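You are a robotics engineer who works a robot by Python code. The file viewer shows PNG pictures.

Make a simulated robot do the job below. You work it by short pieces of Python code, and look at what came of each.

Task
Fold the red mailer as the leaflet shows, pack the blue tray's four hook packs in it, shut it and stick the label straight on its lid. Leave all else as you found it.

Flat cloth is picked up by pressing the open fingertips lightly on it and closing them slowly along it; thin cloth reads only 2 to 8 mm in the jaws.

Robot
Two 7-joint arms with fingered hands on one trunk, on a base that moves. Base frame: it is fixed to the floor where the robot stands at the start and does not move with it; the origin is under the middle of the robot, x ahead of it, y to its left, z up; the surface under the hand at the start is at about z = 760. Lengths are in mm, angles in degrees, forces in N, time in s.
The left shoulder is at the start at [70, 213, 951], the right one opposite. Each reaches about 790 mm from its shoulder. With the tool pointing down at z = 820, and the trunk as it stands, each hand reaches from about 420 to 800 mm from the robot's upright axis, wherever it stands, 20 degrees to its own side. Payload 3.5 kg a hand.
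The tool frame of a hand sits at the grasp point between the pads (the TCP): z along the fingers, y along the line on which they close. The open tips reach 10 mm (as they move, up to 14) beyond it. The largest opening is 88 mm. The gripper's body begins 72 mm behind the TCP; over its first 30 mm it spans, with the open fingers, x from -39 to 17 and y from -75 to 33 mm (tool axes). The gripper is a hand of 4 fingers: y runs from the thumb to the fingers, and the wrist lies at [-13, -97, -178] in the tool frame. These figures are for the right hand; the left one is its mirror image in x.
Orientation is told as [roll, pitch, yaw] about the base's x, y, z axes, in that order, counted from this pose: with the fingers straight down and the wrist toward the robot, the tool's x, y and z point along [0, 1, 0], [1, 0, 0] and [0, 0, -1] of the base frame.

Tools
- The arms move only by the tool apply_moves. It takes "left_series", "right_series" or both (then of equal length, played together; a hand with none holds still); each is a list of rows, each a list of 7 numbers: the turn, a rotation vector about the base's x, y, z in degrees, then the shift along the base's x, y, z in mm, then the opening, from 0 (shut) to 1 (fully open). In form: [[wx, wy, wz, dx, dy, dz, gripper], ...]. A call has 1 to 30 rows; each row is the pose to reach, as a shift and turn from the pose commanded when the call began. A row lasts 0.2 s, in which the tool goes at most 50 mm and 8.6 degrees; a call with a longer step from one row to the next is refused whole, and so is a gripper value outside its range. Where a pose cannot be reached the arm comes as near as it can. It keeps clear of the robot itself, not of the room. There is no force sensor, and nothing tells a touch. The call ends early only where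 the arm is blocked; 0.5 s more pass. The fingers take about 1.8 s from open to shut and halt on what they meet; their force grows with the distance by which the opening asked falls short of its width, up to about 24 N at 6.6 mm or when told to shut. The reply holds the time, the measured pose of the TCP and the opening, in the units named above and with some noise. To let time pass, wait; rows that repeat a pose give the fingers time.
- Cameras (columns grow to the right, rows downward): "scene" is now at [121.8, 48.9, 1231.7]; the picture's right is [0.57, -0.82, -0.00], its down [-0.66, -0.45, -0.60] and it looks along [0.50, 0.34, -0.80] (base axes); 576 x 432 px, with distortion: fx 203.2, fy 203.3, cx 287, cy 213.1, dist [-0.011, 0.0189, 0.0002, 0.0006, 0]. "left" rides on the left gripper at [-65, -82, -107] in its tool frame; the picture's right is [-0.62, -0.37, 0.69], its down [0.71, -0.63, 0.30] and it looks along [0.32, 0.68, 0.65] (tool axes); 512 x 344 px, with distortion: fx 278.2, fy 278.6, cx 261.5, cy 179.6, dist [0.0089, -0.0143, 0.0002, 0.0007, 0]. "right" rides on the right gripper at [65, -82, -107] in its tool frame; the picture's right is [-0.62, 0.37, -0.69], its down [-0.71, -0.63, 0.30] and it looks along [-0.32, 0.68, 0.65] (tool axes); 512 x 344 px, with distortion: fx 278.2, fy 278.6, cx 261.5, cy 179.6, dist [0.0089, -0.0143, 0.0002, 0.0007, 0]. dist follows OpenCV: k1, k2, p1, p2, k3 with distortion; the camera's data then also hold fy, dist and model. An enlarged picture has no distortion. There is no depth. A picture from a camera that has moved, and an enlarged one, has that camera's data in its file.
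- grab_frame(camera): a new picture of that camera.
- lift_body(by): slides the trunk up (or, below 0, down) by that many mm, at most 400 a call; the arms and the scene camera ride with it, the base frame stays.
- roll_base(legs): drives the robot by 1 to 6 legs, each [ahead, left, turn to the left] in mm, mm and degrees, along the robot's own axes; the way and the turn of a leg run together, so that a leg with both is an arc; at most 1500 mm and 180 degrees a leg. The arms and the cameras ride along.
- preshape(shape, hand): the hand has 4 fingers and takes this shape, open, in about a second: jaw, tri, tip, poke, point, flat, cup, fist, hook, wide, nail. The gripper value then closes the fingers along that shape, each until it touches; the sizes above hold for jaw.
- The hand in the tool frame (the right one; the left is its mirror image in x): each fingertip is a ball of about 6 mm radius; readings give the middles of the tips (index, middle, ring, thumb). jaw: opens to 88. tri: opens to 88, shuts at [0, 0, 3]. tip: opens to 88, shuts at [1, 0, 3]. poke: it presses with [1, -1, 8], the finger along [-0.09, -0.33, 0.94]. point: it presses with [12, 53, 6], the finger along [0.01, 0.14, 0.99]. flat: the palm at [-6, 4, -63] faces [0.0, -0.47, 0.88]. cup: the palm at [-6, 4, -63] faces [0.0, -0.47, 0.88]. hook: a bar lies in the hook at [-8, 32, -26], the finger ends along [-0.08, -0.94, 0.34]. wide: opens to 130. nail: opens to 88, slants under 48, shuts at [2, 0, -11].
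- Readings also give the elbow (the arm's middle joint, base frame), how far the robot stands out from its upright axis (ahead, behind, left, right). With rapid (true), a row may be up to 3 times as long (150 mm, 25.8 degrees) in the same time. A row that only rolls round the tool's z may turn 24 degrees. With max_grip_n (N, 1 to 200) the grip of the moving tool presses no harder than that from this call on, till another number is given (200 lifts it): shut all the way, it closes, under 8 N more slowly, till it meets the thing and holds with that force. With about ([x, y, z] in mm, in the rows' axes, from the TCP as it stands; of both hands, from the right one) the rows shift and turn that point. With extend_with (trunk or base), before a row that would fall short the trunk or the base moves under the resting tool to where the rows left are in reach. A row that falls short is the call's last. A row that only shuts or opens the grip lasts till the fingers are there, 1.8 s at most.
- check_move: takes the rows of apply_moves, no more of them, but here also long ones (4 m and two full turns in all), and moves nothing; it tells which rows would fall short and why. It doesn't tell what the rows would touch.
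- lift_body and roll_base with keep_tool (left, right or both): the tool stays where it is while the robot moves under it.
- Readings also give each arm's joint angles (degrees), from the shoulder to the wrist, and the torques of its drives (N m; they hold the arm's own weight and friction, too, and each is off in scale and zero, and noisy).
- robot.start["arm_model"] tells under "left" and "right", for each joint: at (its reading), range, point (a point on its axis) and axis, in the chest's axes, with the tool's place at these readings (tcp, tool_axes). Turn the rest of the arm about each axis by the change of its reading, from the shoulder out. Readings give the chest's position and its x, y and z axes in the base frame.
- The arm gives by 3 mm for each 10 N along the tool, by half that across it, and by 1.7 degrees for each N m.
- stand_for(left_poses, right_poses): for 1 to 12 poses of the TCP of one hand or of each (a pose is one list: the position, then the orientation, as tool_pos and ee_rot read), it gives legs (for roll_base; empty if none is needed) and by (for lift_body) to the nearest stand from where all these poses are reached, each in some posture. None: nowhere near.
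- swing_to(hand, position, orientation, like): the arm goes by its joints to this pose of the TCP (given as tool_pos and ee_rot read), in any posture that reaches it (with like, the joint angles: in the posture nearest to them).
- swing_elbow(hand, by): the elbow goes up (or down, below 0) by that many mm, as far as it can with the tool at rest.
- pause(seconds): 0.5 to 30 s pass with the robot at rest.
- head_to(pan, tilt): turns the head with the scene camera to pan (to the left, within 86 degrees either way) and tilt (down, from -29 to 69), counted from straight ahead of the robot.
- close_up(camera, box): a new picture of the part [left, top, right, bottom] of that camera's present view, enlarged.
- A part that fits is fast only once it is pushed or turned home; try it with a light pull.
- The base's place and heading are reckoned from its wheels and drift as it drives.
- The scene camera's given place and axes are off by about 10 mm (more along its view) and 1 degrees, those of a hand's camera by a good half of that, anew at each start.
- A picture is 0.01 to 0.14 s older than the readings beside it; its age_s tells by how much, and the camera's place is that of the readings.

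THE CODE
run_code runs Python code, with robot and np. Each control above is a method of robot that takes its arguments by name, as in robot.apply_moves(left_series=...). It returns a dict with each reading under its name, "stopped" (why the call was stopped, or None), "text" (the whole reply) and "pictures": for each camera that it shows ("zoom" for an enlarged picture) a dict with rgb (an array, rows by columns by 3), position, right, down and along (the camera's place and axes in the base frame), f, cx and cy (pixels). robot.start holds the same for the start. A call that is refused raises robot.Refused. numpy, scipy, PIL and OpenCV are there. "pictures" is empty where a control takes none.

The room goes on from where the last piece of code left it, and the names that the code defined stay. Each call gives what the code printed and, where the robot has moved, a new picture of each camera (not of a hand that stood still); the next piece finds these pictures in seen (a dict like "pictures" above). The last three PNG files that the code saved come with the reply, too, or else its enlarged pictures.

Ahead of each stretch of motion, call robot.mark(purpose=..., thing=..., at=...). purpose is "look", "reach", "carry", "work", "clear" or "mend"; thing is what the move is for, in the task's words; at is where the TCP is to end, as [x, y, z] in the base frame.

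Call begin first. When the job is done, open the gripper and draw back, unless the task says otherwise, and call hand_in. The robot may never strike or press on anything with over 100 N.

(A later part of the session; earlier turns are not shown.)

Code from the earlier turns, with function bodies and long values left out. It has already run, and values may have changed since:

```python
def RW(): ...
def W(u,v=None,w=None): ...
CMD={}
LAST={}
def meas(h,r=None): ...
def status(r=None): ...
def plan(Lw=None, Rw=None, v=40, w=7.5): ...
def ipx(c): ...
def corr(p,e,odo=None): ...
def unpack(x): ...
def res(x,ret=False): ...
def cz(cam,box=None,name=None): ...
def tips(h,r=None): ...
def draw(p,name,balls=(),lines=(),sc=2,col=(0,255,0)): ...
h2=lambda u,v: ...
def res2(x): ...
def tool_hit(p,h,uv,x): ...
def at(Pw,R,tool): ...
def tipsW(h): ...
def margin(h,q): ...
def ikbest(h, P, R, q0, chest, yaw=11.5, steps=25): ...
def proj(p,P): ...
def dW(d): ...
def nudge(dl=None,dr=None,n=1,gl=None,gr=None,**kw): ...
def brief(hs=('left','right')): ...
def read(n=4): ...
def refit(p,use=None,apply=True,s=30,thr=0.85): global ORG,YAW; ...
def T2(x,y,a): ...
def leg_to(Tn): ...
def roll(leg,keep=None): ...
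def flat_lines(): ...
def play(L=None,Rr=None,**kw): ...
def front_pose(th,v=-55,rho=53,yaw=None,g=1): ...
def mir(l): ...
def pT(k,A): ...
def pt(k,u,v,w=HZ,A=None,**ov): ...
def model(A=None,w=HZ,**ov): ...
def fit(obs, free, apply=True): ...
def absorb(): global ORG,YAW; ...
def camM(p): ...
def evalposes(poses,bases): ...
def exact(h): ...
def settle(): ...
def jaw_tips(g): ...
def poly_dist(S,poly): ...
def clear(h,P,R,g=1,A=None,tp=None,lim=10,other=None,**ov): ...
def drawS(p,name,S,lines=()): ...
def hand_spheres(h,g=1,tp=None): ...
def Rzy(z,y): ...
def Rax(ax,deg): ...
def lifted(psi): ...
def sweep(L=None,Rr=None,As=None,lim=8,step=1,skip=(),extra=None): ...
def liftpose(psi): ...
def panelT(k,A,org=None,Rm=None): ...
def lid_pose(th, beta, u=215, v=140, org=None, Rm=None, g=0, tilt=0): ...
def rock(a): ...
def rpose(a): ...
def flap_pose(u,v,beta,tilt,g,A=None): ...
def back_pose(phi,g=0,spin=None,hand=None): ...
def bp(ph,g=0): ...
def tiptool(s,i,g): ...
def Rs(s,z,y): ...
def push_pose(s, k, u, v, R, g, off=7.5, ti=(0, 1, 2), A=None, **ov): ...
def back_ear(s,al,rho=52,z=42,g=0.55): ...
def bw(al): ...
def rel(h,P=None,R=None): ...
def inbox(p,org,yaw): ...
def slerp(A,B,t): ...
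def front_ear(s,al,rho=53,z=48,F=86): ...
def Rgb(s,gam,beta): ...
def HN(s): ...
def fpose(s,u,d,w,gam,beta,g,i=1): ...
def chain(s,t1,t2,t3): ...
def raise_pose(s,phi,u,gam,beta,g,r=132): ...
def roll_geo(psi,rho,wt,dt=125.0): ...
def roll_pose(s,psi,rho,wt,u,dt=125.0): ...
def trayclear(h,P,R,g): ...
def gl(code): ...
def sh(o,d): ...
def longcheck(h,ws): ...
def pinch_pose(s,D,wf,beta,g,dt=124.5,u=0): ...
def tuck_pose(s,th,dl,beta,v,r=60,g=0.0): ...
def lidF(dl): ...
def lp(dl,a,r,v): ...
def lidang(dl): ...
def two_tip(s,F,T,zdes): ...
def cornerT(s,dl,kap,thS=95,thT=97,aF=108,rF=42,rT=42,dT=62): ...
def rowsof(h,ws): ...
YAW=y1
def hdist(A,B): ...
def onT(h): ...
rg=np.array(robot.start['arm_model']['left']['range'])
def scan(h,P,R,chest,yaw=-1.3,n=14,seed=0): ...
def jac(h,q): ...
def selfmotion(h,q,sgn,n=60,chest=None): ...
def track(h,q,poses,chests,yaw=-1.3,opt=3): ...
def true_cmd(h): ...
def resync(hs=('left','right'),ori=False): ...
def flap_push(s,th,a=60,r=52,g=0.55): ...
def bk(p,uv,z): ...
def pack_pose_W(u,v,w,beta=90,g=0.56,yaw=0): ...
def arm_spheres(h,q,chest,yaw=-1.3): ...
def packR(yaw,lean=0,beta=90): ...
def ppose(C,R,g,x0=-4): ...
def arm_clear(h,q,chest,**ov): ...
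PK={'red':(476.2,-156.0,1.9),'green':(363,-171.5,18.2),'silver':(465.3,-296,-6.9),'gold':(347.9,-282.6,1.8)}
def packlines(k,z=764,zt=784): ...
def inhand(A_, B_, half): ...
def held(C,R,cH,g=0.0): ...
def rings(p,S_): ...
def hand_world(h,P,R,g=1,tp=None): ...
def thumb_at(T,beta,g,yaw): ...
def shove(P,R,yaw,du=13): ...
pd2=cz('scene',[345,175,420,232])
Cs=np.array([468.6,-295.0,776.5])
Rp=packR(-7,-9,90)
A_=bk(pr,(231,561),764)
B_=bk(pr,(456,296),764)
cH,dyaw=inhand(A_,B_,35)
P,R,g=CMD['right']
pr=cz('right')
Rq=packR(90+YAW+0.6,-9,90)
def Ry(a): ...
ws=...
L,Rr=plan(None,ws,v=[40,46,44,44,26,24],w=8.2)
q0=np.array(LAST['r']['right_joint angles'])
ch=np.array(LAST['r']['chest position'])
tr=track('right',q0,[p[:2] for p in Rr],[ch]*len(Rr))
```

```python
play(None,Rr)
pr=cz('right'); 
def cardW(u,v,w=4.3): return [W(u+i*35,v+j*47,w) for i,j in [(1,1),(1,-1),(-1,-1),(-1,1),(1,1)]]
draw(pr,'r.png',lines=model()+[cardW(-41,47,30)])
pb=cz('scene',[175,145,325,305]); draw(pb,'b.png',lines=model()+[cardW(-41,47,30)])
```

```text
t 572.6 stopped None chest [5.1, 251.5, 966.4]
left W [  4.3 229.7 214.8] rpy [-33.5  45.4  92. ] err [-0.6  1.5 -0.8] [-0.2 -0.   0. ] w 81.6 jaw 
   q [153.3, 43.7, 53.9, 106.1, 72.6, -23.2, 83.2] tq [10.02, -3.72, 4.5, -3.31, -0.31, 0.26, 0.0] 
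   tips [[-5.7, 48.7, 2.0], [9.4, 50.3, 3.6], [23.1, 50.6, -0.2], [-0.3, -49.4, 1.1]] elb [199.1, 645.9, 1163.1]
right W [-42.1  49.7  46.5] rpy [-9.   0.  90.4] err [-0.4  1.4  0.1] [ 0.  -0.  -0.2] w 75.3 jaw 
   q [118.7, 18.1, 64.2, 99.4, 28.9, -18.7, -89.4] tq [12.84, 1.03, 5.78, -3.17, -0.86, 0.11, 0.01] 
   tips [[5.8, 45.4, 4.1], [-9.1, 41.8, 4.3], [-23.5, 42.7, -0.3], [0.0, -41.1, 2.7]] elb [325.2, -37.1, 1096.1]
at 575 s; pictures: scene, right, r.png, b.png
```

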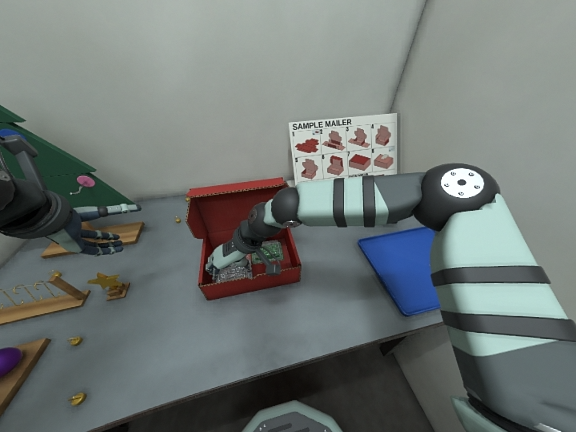

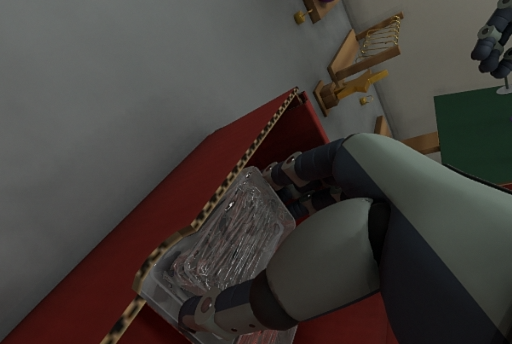

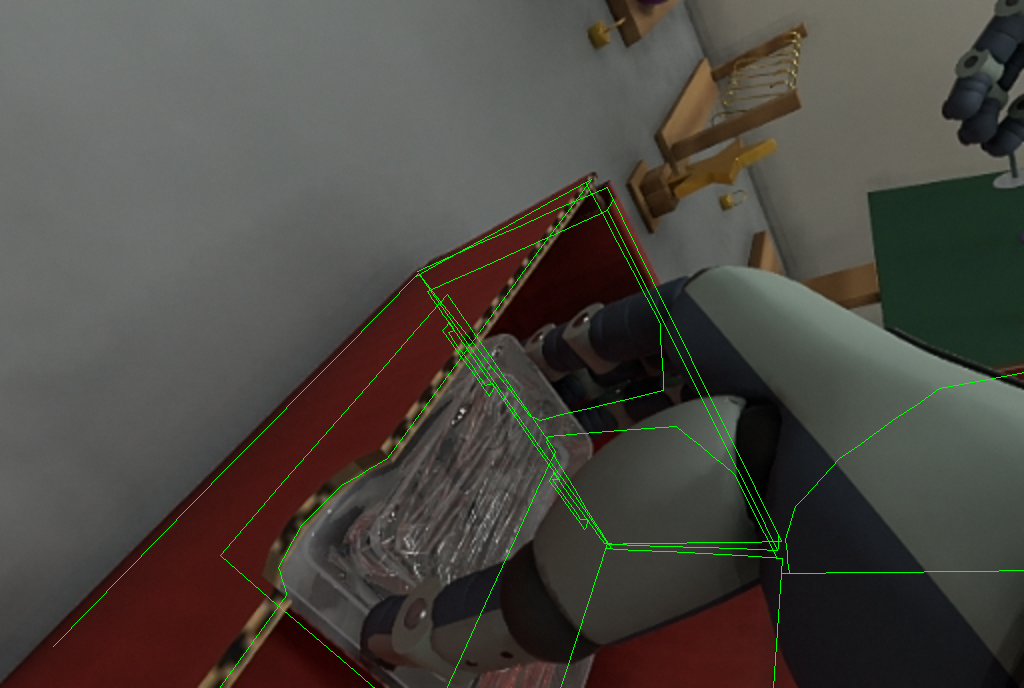

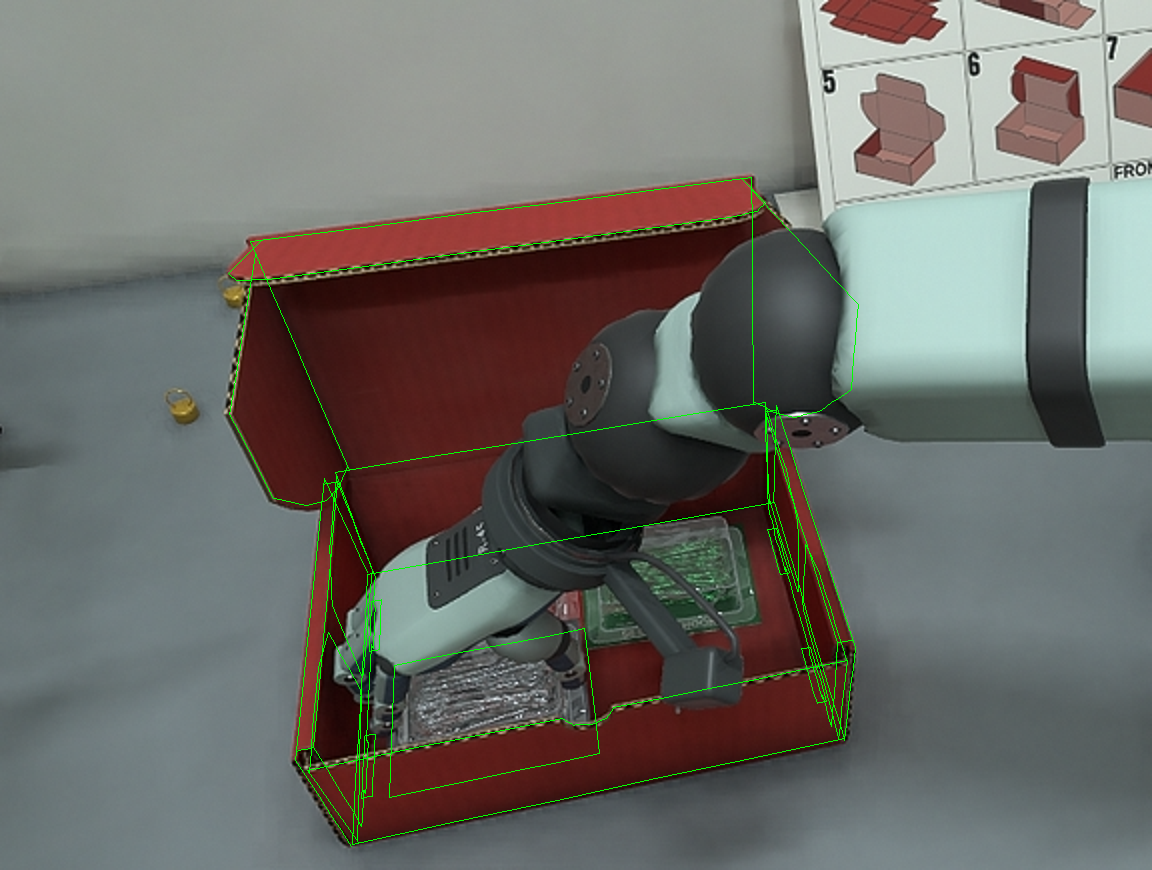

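```python
Pq=held(W(-40,44.6,4.8),Rq,cH)
L,Rr=plan(None,[held(W(-40.3,45,12),Rq,cH),Pq],v=[18,8]); play(None,Rr,quiet=True)
robot.mark(purpose='clear',thing='silver hook pack',at=W(-48,40,110).round(0).tolist())
Rr=[(Pq[0],Rq,0.94)]; play(None,Rr)
pr=cz('right'); draw(pr,'r.png',lines=[cardW(-40,46)])
x,y,a=PK['gold']; Rp=packR(a,-9,90); Cs=np.array([x+1.3+1.5,y+3.4-2.5,776.5])
ws=[(Pq[0]+[-1,-1,20],Rq,0.94),(W(-47,42,85),Rq,0.94),(W(-50,10,112),Rq,0.94),(W(-56,-130,116),Rq,0.97),(np.array([420,-20,870.]),Ry(60),1),(np.array([372,-200,846.]),Ry(16),1),ppose(Cs+[0,4,36],Rp,1)]
L,Rr=plan(None,ws,v=[20,34,44,47,46,46,32],w=8.2); sweep(None,Rr,lim=12); play(None,Rr,check=True)
q0=np.array(LAST['r']['right_joint angles']); ch=np.array(LAST['r']['chest position'])
tr=track('right',q0,[p[:2] for p in Rr],[ch]*len(Rr))
for t in tr[::3]+[tr[-1]]: print(t[0].round(0),t[1].round(0),arm_clear('right',t[0],ch))
```

```text
t 579.4 stopped None chest [4.9, 251.4, 966.4]
left W [  4.2 229.6 215. ] rpy [-33.5  45.4  92. ] err [-0.7  1.4 -0.6] [-0.2 -0.   0. ] w 81.6 jaw 
   q [153.3, 43.7, 53.9, 106.0, 72.6, -23.2, 83.2] tq [9.49, -3.99, 4.54, -3.53, -0.33, 0.27, -0.03] 
   tips [[-5.7, 48.7, 2.0], [9.4, 50.3, 3.6], [23.1, 50.6, -0.2], [-0.3, -49.4, 1.1]] elb [199.1, 645.9, 1163.1]
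right W [-40.1  47.8  21.6] rpy [-9.  -0.1 90.5] err [0.5 1.9 0.4] [ 0.1  0.  -0.1] w 79.7 jaw 
   q [116.2, 17.9, 62.3, 99.7, 27.1, -16.2, -90.9] tq [13.22, 0.37, 5.88, -2.76, -0.86, -0.01, 0.03] 
   tips [[5.2, 46.8, 2.9], [-8.7, 46.5, 4.0], [-22.7, 46.7, 1.1], [0.2, -45.7, 2.3]] elb [327.2, -34.7, 1083.7]
21 rows; closest (mm,row): {'r IL:tip': (11, 0), 'r IL:finger': (11, 0), 'r PL:tip': (11, 1), 'r PL:finger': (11, 1)}
every row is in reach
right fingertips at the last pose, as now bent (base frame): [[397.0, -267.0, 812.0], [398.0, -281.0, 814.0], [398.0, -294.0, 818.0], [303.0, -274.0, 813.0]]
[117.  18.  63.  99.  28. -18. -91.] [ 329.  -38. 1086.] {}
[123.  20.  66. 100.  31. -23. -88.] [ 313.  -45. 1113.] {'T': 19}
[131.  40.  62. 108.  37. -33. -99.] [ 256. -139. 1115.] {}
[ 139.   60.   58.  117.   49.  -29. -100.] [ 183. -212. 1082.] {}
[145.  79.  61. 122.  67. -19. -95.] [ 118. -251. 1023.] {}
[141.  93.  72. 122.  82.  -9. -91.] [  76. -261.  971.] {}
[122. 101.  90. 117.  85.   1. -89.] [  36. -259.  951.] {}
[107. 106.  99. 113.  78.   5. -90.] [   8. -254.  954.] {}
at 582 s; pictures: scene, right, r.png
```

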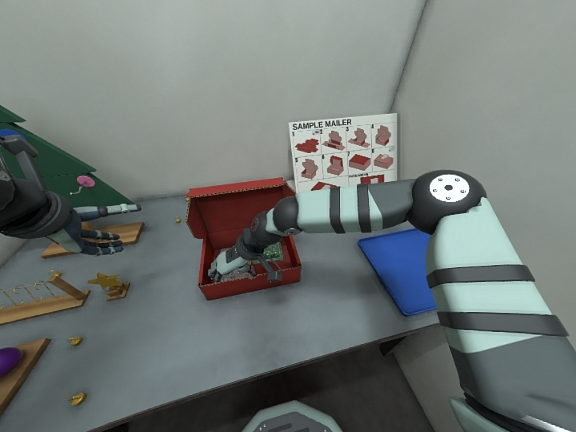

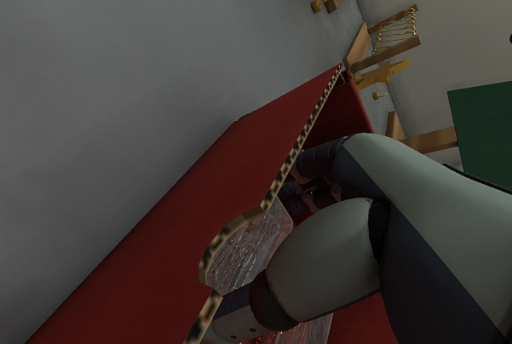

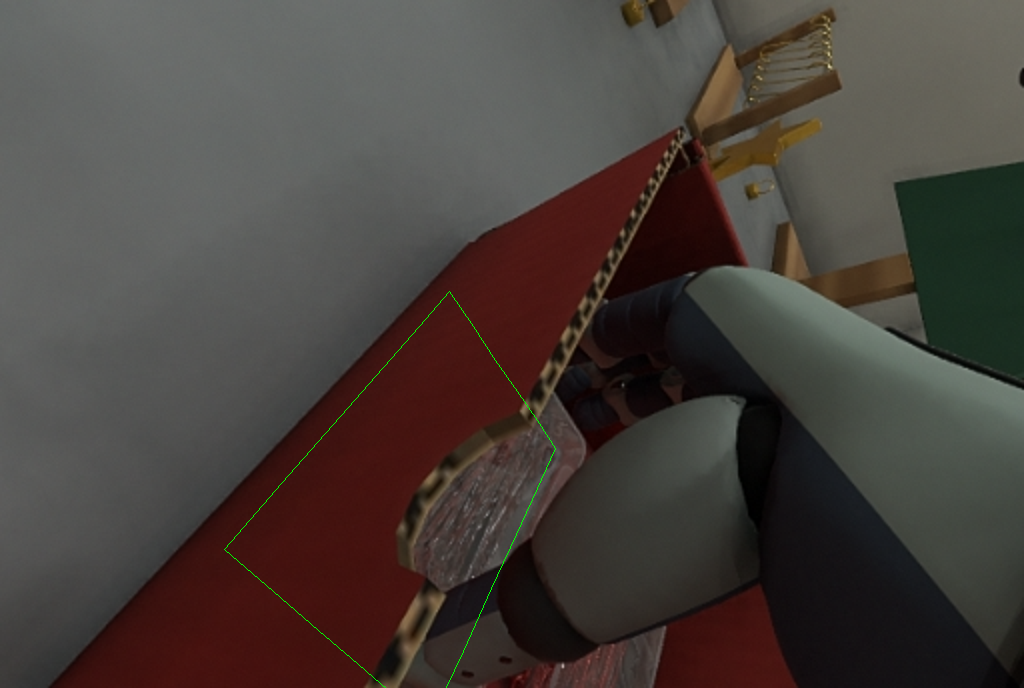

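```python
ws[0]=(Pq[0]+[-1,0.5,20],Rq,0.94)
L,Rr=plan(None,ws,v=[20,34,44,47,46,46,32],w=8.2)
play(None,Rr[:4],quiet=True)
robot.mark(purpose='reach',thing='gold hook pack',at=ppose(Cs,Rp,1)[0].round(0).tolist())
play(None,Rr[4:])
pr=cz('right'); draw(pr,'r.png',lines=packlines('gold'))
pb=cz('scene',[175,145,325,305]); draw(pb,'b.png',lines=model()+[cardW(-40,46.5)])
```

```text
t 590.6 stopped None chest [2.0, 248.9, 972.4]
left W [  3.4 227.6 216.7] rpy [-33.4  45.3  91.9] err [-1.6 -0.6  1.1] [-0.1  0.1 -0.2] w 81.6 jaw 
   q [152.4, 44.1, 54.1, 106.5, 72.4, -22.4, 83.5] tq [9.69, -3.92, 4.53, -3.68, -0.33, 0.27, -0.02] 
   tips [[-5.7, 48.7, 2.0], [9.4, 50.3, 3.6], [23.1, 50.6, -0.2], [-0.3, -49.4, 1.1]] elb [199.8, 648.2, 1166.3]
right W [-161.  -518.7   54.6] rpy [-9.1  0.   2.1] err [-1.5 -0.3 -1. ] [-0.1 -0.  -0.2] w 85.5 jaw 
   q [97.8, 107.4, 103.8, 114.6, 73.7, 3.8, -89.3] tq [2.5, -2.18, 6.47, -0.49, -0.8, 0.08, 0.06] 
   tips [[5.4, 47.2, 3.5], [-9.3, 50.2, 2.6], [-23.3, 51.3, 0.6], [-0.1, -49.6, 0.8]] elb [-0.8, -252.7, 974.7]
at 593 s; pictures: scene, right, r.png, b.png
```

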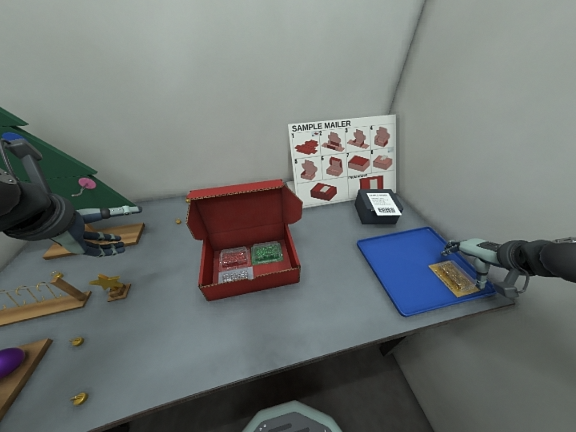

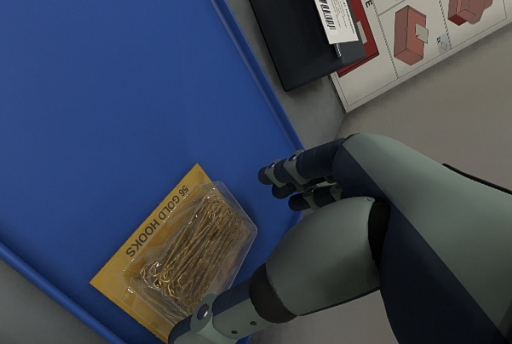

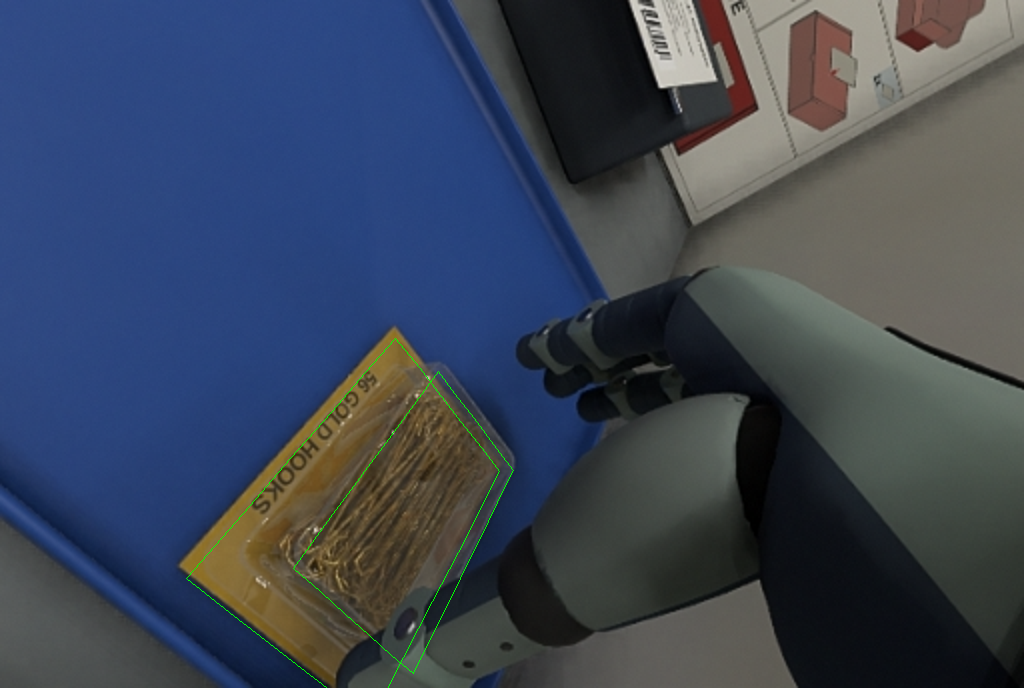

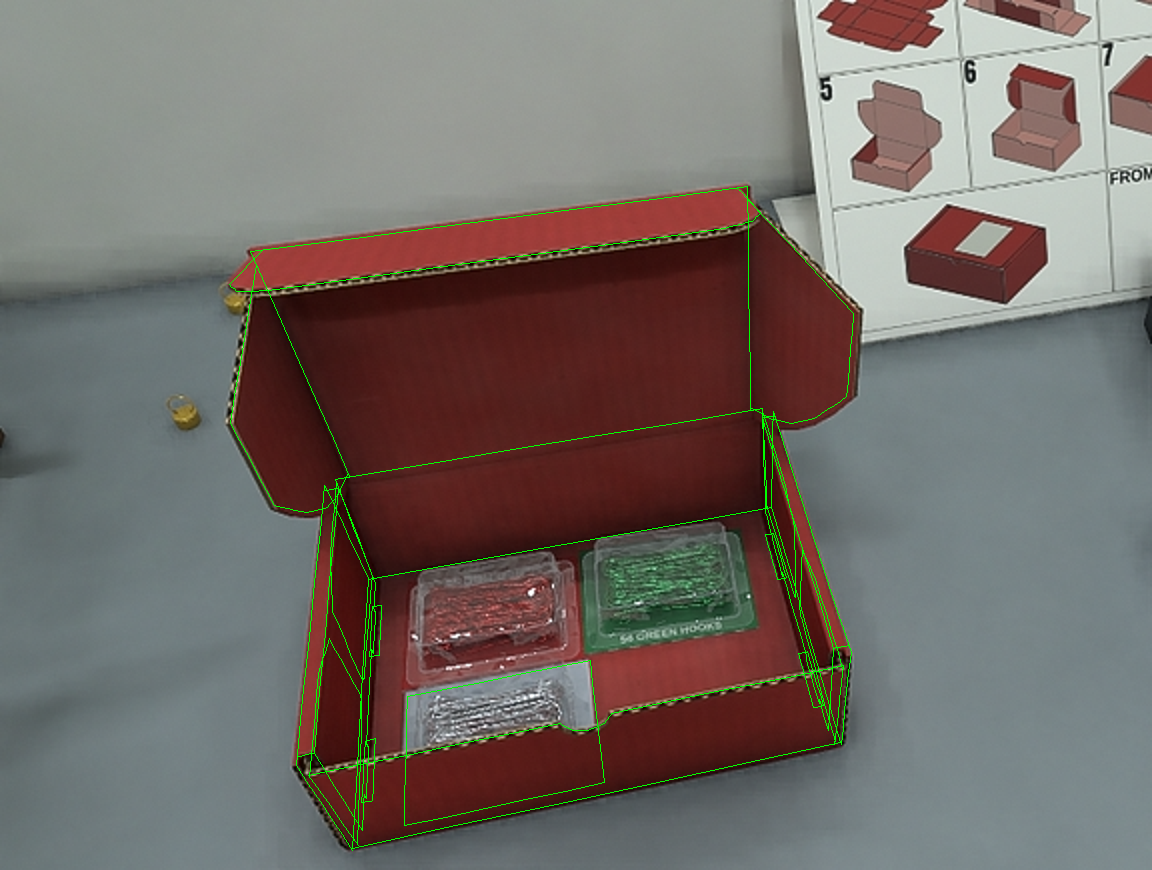

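```python
pr_lab4=pr
A_=bk(pr,(180,566),764); B_=bk(pr,(394,326),764); print(A_,B_,np.linalg.norm(B_-A_))
d=(B_-A_)/np.linalg.norm(B_-A_); n=np.array([d[1],-d[0],0]); C=(A_+B_)/2+n*35; print(C,np.degrees(np.arctan2(d[1],d[0])))
for uv in [(438,362),(514,466)]: print(bk(pr,uv,784))
for z in (764,768,772,776): print(z,[bk(pr,uv,z).round(1) for uv in [(0,480),(0,497),(0,510),(232,686),(215,686),(203,686)]])
print(tips('right'))
pt_=cz('scene',[385,250,515,325]); draw(pt_,'t.png')
pz=cz('right',[0,200,200,344]); draw(pz,'z.png')
```

```text
[ 300.9544724  -245.83110084  764.        ] [ 396.27984852 -242.63246358  764.        ] 95.37902606585551
[ 349.79092275 -279.21209498  764.        ] 1.9218353648455728
[ 385.40246219 -255.30158381  784.        ]
[ 386.03928379 -304.46928541  784.        ]
764 [array([ 292.2, -207.1,  764. ]), array([ 290. , -209.6,  764. ]), array([ 288.4, -211.5,  764. ]), array([ 289.1, -275.8,  764. ]), array([ 287.2, -272.1,  764. ]), array([ 285.8, -269.6,  764. ])]
768 [array([ 291.6, -206.8,  768. ]), array([ 289.5, -209.2,  768. ]), array([ 287.9, -211.1,  768. ]), array([ 288.6, -273.6,  768. ]), array([ 286.7, -270.1,  768. ]), array([ 285.4, -267.7,  768. ])]
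772 [array([ 291. , -206.5,  772. ]), array([ 289. , -208.8,  772. ]), array([ 287.4, -210.7,  772. ]), array([ 288.1, -271.5,  772. ]), array([ 286.3, -268. ,  772. ]), array([ 285. , -265.7,  772. ])]
776 [array([ 290.4, -206.2,  776. ]), array([ 288.4, -208.5,  776. ]), array([ 286.9, -210.2,  776. ]), array([ 287.6, -269.4,  776. ]), array([ 285.8, -266. ,  776. ]), array([ 284.6, -263.7,  776. ])]
[[ 396.1481744  -267.40548039  809.78999811]
 [ 399.54831243 -281.6887525   813.00359413]
 [ 401.02503445 -295.16024949  817.19263468]
 [ 299.52562814 -275.11009329  813.32588476]]
at 596 s; pictures: t.png, z.png
```

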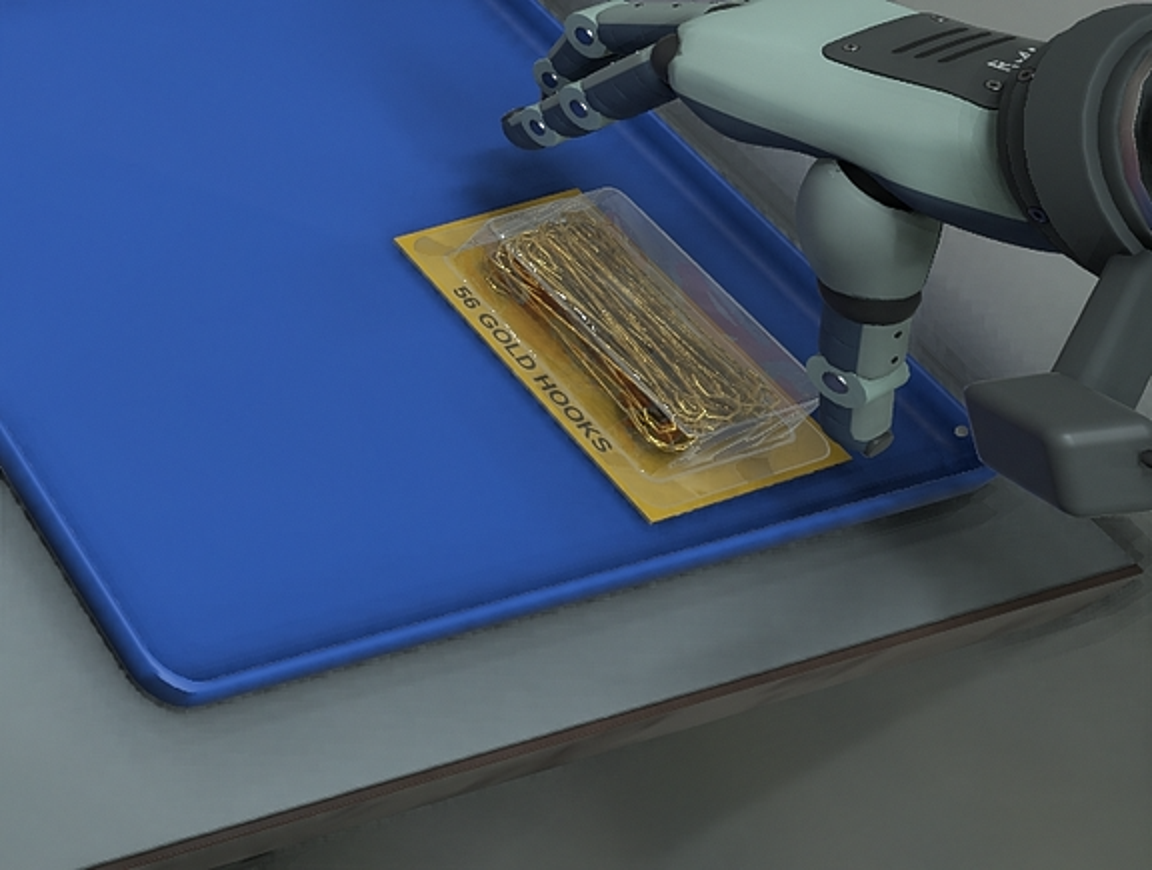

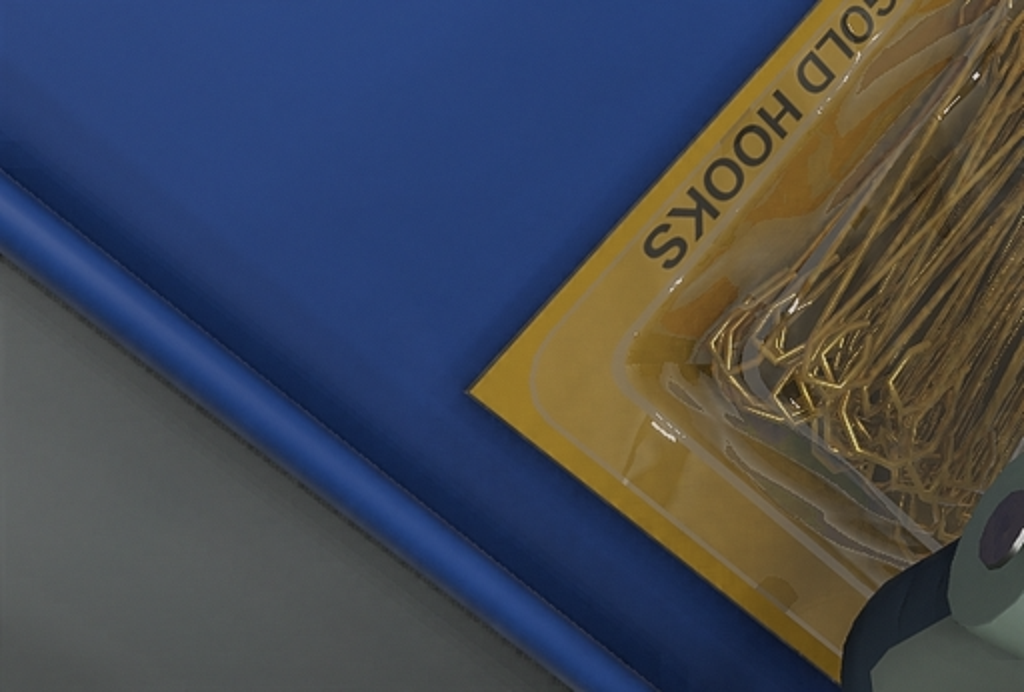

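```python
Cs=np.array([351.5,-281.0,776.8]); Rp=packR(1.9,-9,90)
L,Rr=plan(None,[ppose(Cs+[0,0,18],Rp,1),ppose(Cs,Rp,1)],v=[20,12]); Rr+=[ppose(Cs,Rp,0.0)]
play(None,Rr,max_grip_n=10)
pr=cz('right'); draw(pr,'r.png',lines=packlines('gold'))
```

```text
t 599.5 stopped None chest [2.0, 248.9, 972.4]
left W [  3.4 227.7 216.6] rpy [-33.4  45.3  91.9] err [-1.6 -0.5  1. ] [-0.1  0.1 -0.2] w 81.6 jaw 
   q [152.4, 44.1, 54.1, 106.5, 72.4, -22.4, 83.5] tq [9.61, -4.29, 4.55, -3.59, -0.32, 0.29, -0.03] 
   tips [[-5.7, 48.7, 2.0], [9.4, 50.3, 3.6], [23.1, 50.6, -0.2], [-0.3, -49.4, 1.1]] elb [199.8, 648.2, 1166.3]
right W [-159.5 -520.2   21.1] rpy [-9.1  0.   2.1] err [-0.8  1.5  1.2] [-0.1 -0.  -0.3] w 80.0 jaw 
   q [96.5, 109.1, 96.5, 115.0, 65.5, 6.2, -91.4] tq [1.75, -0.67, 5.62, -0.24, -0.81, 0.05, 0.03] 
   tips [[5.0, 45.5, 4.5], [-8.7, 40.4, 3.7], [-23.1, 42.2, 0.8], [-0.1, -49.6, 0.8]] elb [-8.8, -250.6, 968.6]
at 601 s; pictures: scene, right, r.png
```

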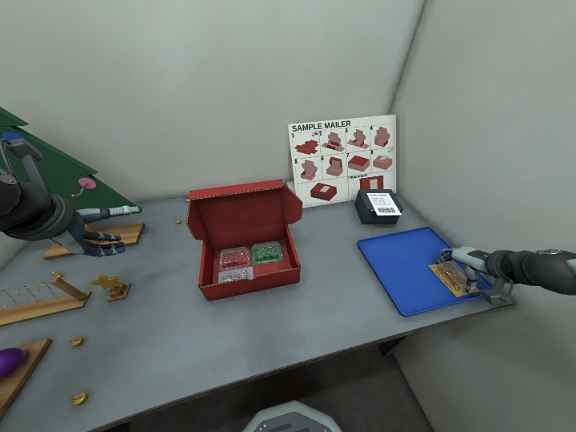

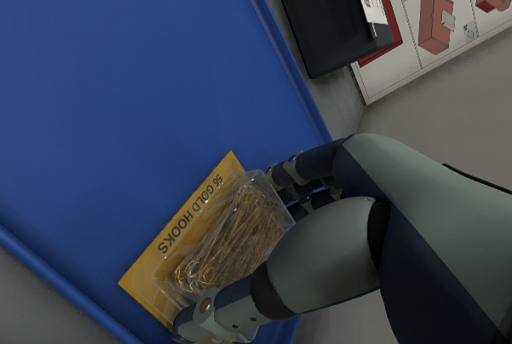

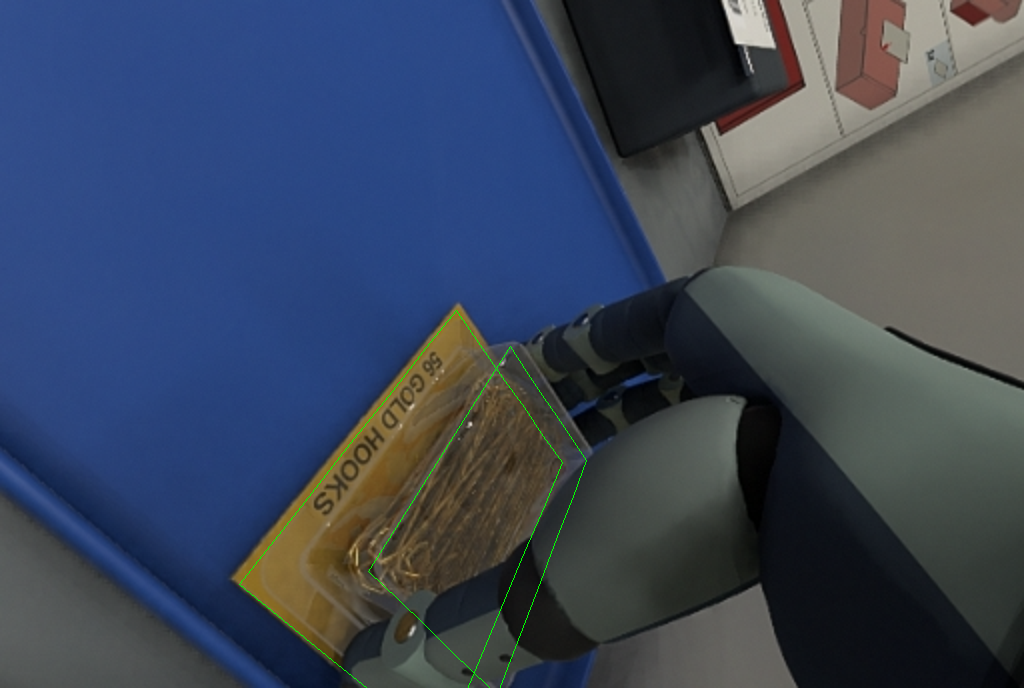

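```python
r=robot.pause(seconds=0.8); LAST['r']=r; status(r)
pr=cz('right'); draw(pr,'r.png',lines=packlines('gold'))
pt_=cz('scene',[410,235,520,315]); draw(pt_,'t.png')
```

```text
t 603.3 stopped None chest [2.0, 249.0, 972.4]
left W [  3.3 227.7 216.6] rpy [-33.4  45.3  91.9] err [-1.7 -0.5  1. ] [-0.1  0.1 -0.2] w 81.6 jaw 
   q [152.4, 44.1, 54.1, 106.5, 72.4, -22.4, 83.5] tq [9.47, -4.31, 4.63, -3.39, -0.32, 0.28, -0.02] 
   tips [[-5.7, 48.7, 2.0], [9.4, 50.3, 3.6], [23.1, 50.6, -0.2], [-0.3, -49.4, 1.1]] elb [199.8, 648.2, 1166.3]
right W [-159.6 -520.2   21.2] rpy [-9.1 -0.1  2.1] err [-0.9  1.5  1.3] [-0.1 -0.1 -0.3] w 77.1 jaw 
   q [96.5, 109.1, 96.4, 115.1, 65.4, 6.2, -91.4] tq [1.52, -1.13, 5.59, -0.65, -0.66, 0.04, 0.02] 
   tips [[5.3, 42.9, 4.1], [-8.4, 39.8, 3.1], [-23.1, 38.9, 0.1], [-0.4, -45.7, 3.1]] elb [-8.3, -254.0, 967.4]
at 605 s; pictures: scene, r.png, t.png
```

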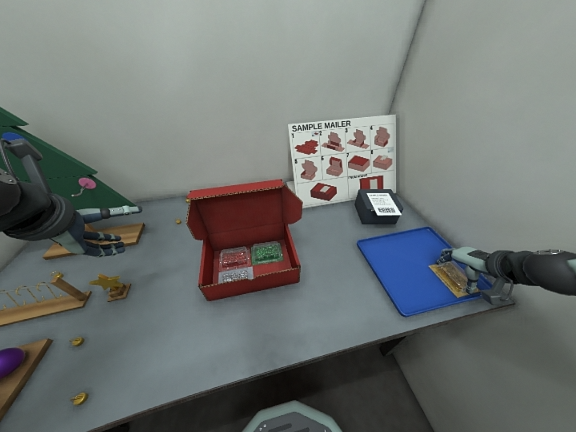

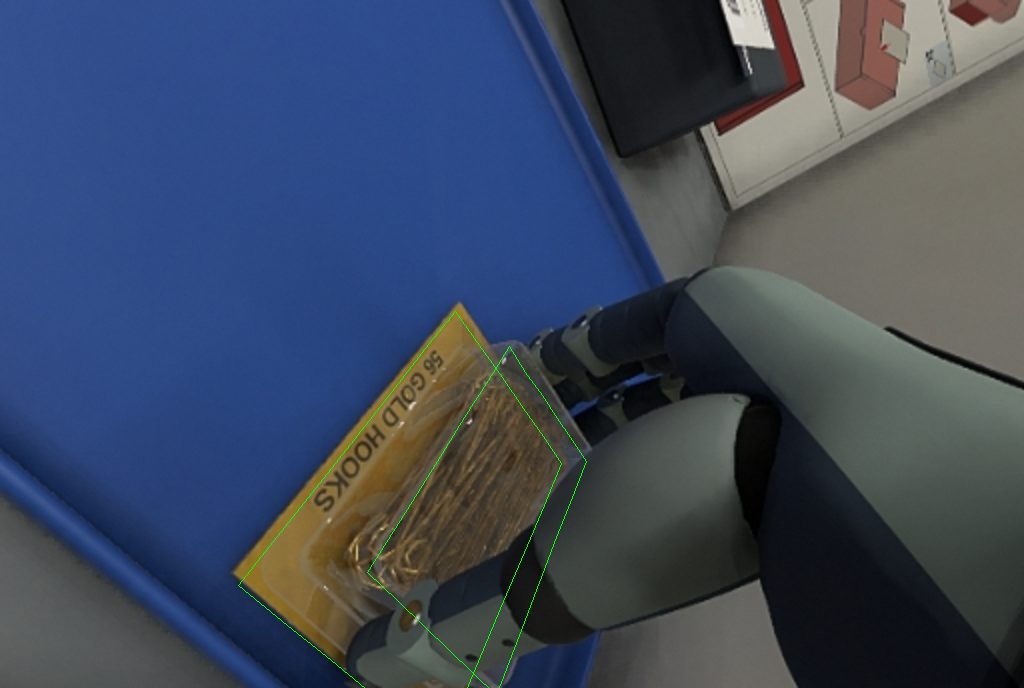

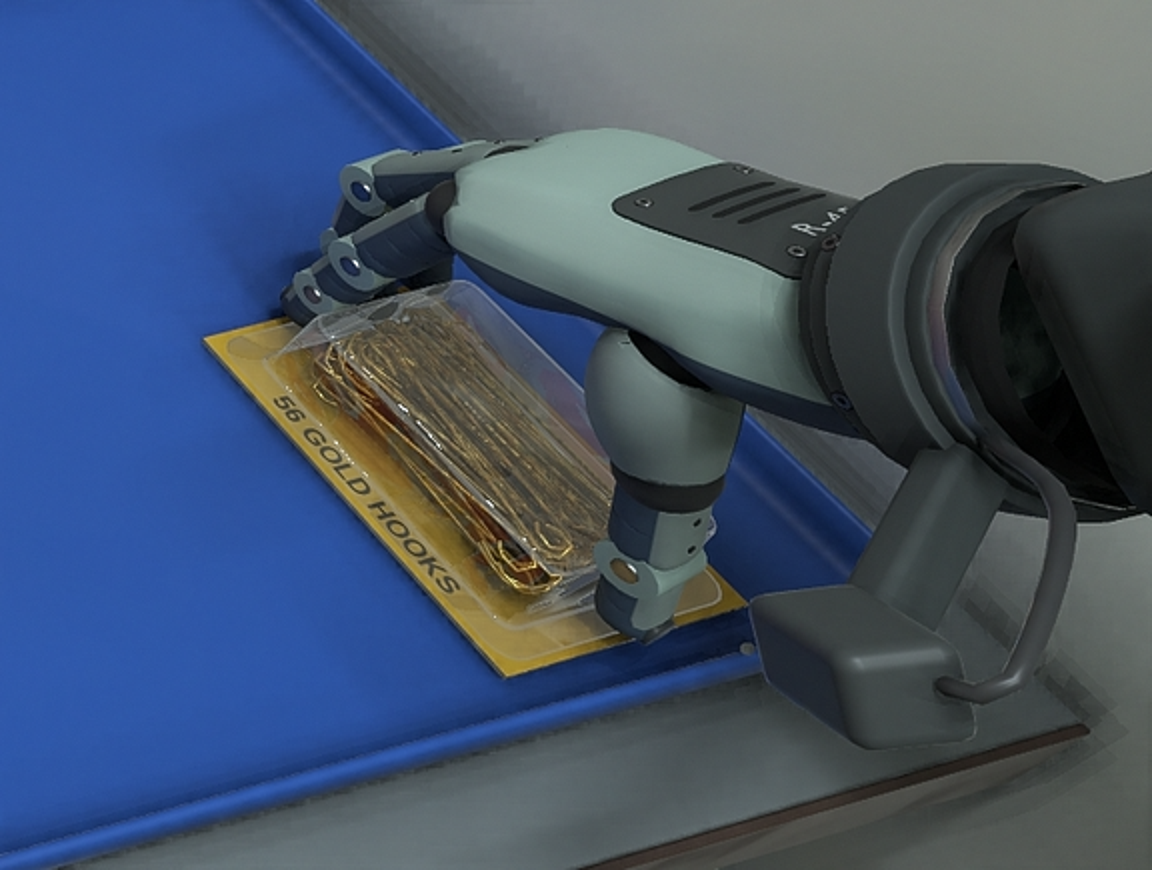

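```python
A_=bk(pr,(234,574),764); B_=bk(pr,(459,303),764); print(A_,B_,np.linalg.norm(B_-A_))
cH,dyaw=inhand(A_,B_,35); print(cH,dyaw)
robot.mark(purpose='carry',thing='gold hook pack',at=W(-40,-46,22).round(0).tolist())
P,R,g=CMD['right']
L,Rr=plan(None,[(P+[0,0,10],R,0.0),(P+[6,10,40],R,0.0)],v=[10,18]); play(None,Rr)
pr=cz('right'); 
def cardH(cH): 
    P,R=meas('right'); Rl=R@packR(0,-9).T
    return [P+R@cH+Rl@np.array([i*47,j*35,0]) for i,j in [(1,1),(1,-1),(-1,-1),(-1,1),(1,1)]]
draw(pr,'r.png',lines=[cardH(cH)])
```

```text
[ 300.75305457 -246.81883249  764.        ] [ 397.29449253 -245.24535766  764.        ] 96.55425970058732
[-3.28335031 -1.10294517 17.43685236] -0.6662508467552524
t 607.3 stopped None chest [2.1, 249.0, 972.4]
left W [  3.4 227.7 216.6] rpy [-33.4  45.3  91.9] err [-1.6 -0.5  1. ] [-0.1  0.1 -0.2] w 81.6 jaw 
   q [152.4, 44.1, 54.1, 106.5, 72.4, -22.4, 83.5] tq [9.86, -3.87, 4.56, -3.46, -0.32, 0.25, -0.02] 
   tips [[-5.7, 48.7, 2.0], [9.4, 50.3, 3.6], [23.1, 50.6, -0.2], [-0.3, -49.4, 1.1]] elb [199.8, 648.2, 1166.3]
right W [-151.4 -511.5   59.1] rpy [-9.1 -0.1  2.1] err [ 1.3  0.1 -0.8] [-0.1 -0.1 -0.3] w 75.9 jaw 
   q [98.8, 105.3, 104.1, 114.9, 75.3, 4.6, -87.2] tq [2.76, -2.39, 6.11, -1.05, -0.83, 0.04, 0.09] 
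   tips [[4.5, 41.5, 4.8], [-9.3, 38.0, 3.6], [-22.9, 37.5, 2.0], [0.1, -46.3, 2.4]] elb [8.7, -252.9, 968.8]
at 608 s; pictures: scene, right, r.png
```

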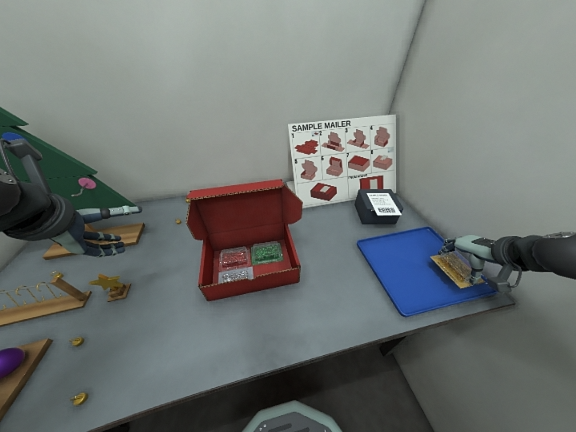

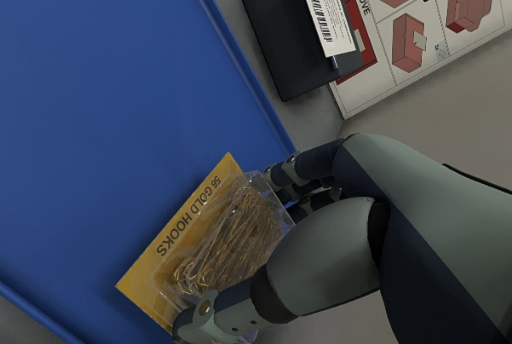

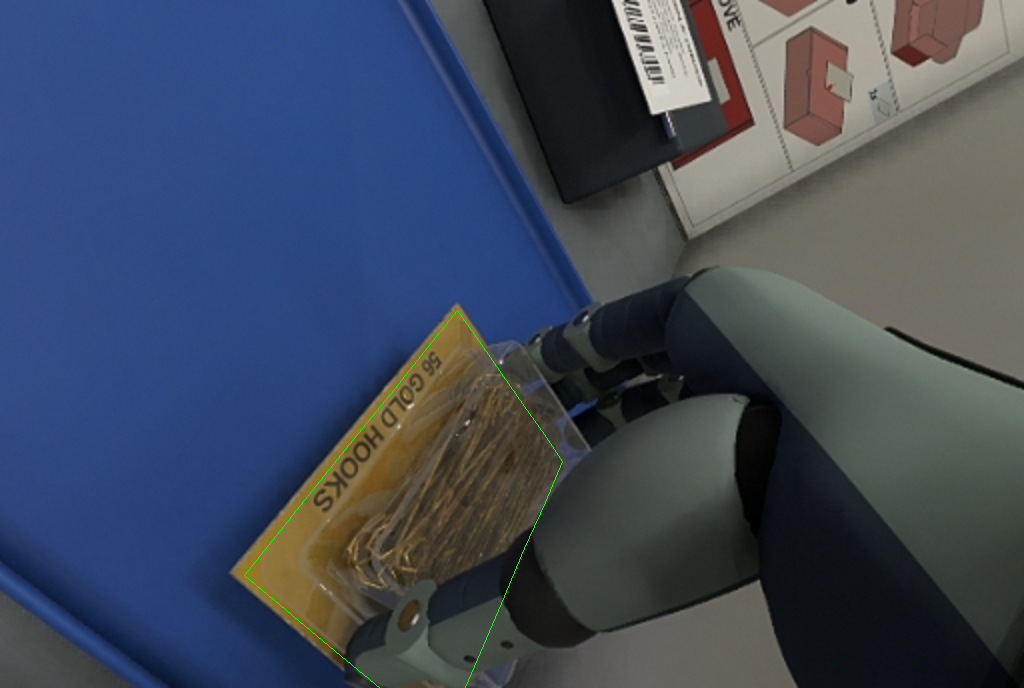

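```python
cH=np.array([-2.3,-2.2,16.8]); Rq=packR(90+YAW+0.6,-9,90)
ws=[held([385,-160,848],Ry(32),cH),held([440,10,868],Ry(78),cH),held(W(-50,-125,108),Rq,cH),held(W(-47,-62,102),Rq,cH),held(W(-44,-47,84),Rq,cH),held(W(-41,-48,30),Rq,cH)]
L,Rr=plan(None,ws,v=[42,47,44,36,26,24],w=8.2)
sweep(None,[(p[0],p[1],0.93) for p in Rr],lim=15); play(None,Rr,check=True)
print(clear('right',*held(W(-40.3,-48.5,4.8),Rq,cH)[:2],0.97,lim=15))
q0=np.array(LAST['r']['right_joint angles']); ch=np.array(LAST['r']['chest position'])
tr=track('right',q0,[p[:2] for p in Rr],[ch]*len(Rr))
for t in tr[::3]+[tr[-1]]: print(t[0].round(0),t[1].round(0),arm_clear('right',t[0],ch))
```

```text
19 rows; closest (mm,row): {'r FR:tip': (10, 18), 'r PR:tip': (9, 17), 'r IR:tip': (8, 18), 'r FR:finger': (10, 18), 'r PR:finger': (10, 17), 'r IR:finger': (8, 18), 'r SR:tip': (15, 18), 'r SR:finger': (15, 18)}
every row is in reach
right fingertips at the last pose, as now bent (base frame): [[464.0, 241.0, 801.0], [478.0, 237.0, 803.0], [491.0, 237.0, 809.0], [469.0, 153.0, 803.0]]
{'floor:tip': 9, 'F:finger': 12, 'F:palm': 11, 'FR:tip': 9, 'FR:finger': 9, 'SR:tip': 13, 'SR:finger': 13, 'IR:tip': 7, 'IR:finger': 7, 'table:tip': 12}
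[ 96. 103. 108. 117.  76.   0. -89.] [  18. -259.  977.] {}
[ 96.  94. 116. 119.  80. -11. -95.] [  65. -263.  986.] {}
[ 106.   81.  105.  117.   78.  -20. -104.] [ 127. -255. 1000.] {}
[ 116.   66.   90.  111.   69.  -30. -114.] [ 191. -227. 1037.] {}
[ 117.   48.   83.  105.   58.  -32. -111.] [ 257. -170. 1071.] {}
[ 115.   36.   81.  104.   50.  -24. -102.] [ 296. -122. 1075.] {}
[ 110.   36.   76.  105.   45.  -19. -105.] [ 303. -124. 1052.] {}
[ 110.   36.   76.  105.   45.  -19. -105.] [ 303. -124. 1052.] {}
at 611 s; pictures: scene
```

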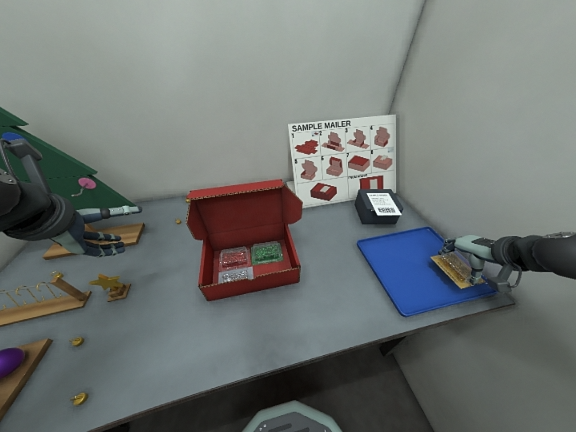

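```python
play(None,Rr)
pr=cz('right'); draw(pr,'r.png',lines=model()+[cardW(-41,-47,30)])
pb=cz('scene',[175,145,325,305]); draw(pb,'b.png',lines=model()+[cardW(-41,-47,30)])
```

```text
t 617.8 stopped None chest [4.7, 250.4, 970.8]
left W [  4.  227.9 215.1] rpy [-33.4  45.4  91.9] err [-1.  -0.3 -0.5] [-0.2  0.1 -0.2] w 81.6 jaw 
   q [152.7, 44.1, 54.2, 106.5, 72.6, -22.6, 83.5] tq [9.33, -4.44, 4.55, -3.58, -0.34, 0.3, -0.03] 
   tips [[-5.7, 48.7, 2.0], [9.4, 50.3, 3.6], [23.1, 50.6, -0.2], [-0.3, -49.4, 1.1]] elb [199.2, 646.4, 1167.7]
right W [-47.8 -45.   44.6] rpy [-8.8  0.  90.5] err [-1.8  0.8 -1.6] [-0.   0.2 -0.1] w 76.2 jaw 
   q [102.1, 37.7, 88.4, 105.6, 54.2, -15.9, -107.5] tq [12.85, -0.05, 6.49, -1.52, -0.85, -0.07, 0.0] 
   tips [[4.4, 42.2, 5.3], [-9.1, 38.3, 4.7], [-24.2, 38.2, 1.3], [-0.5, -46.2, 2.1]] elb [309.5, -127.1, 1022.3]
at 620 s; pictures: scene, right, r.png, b.png
```

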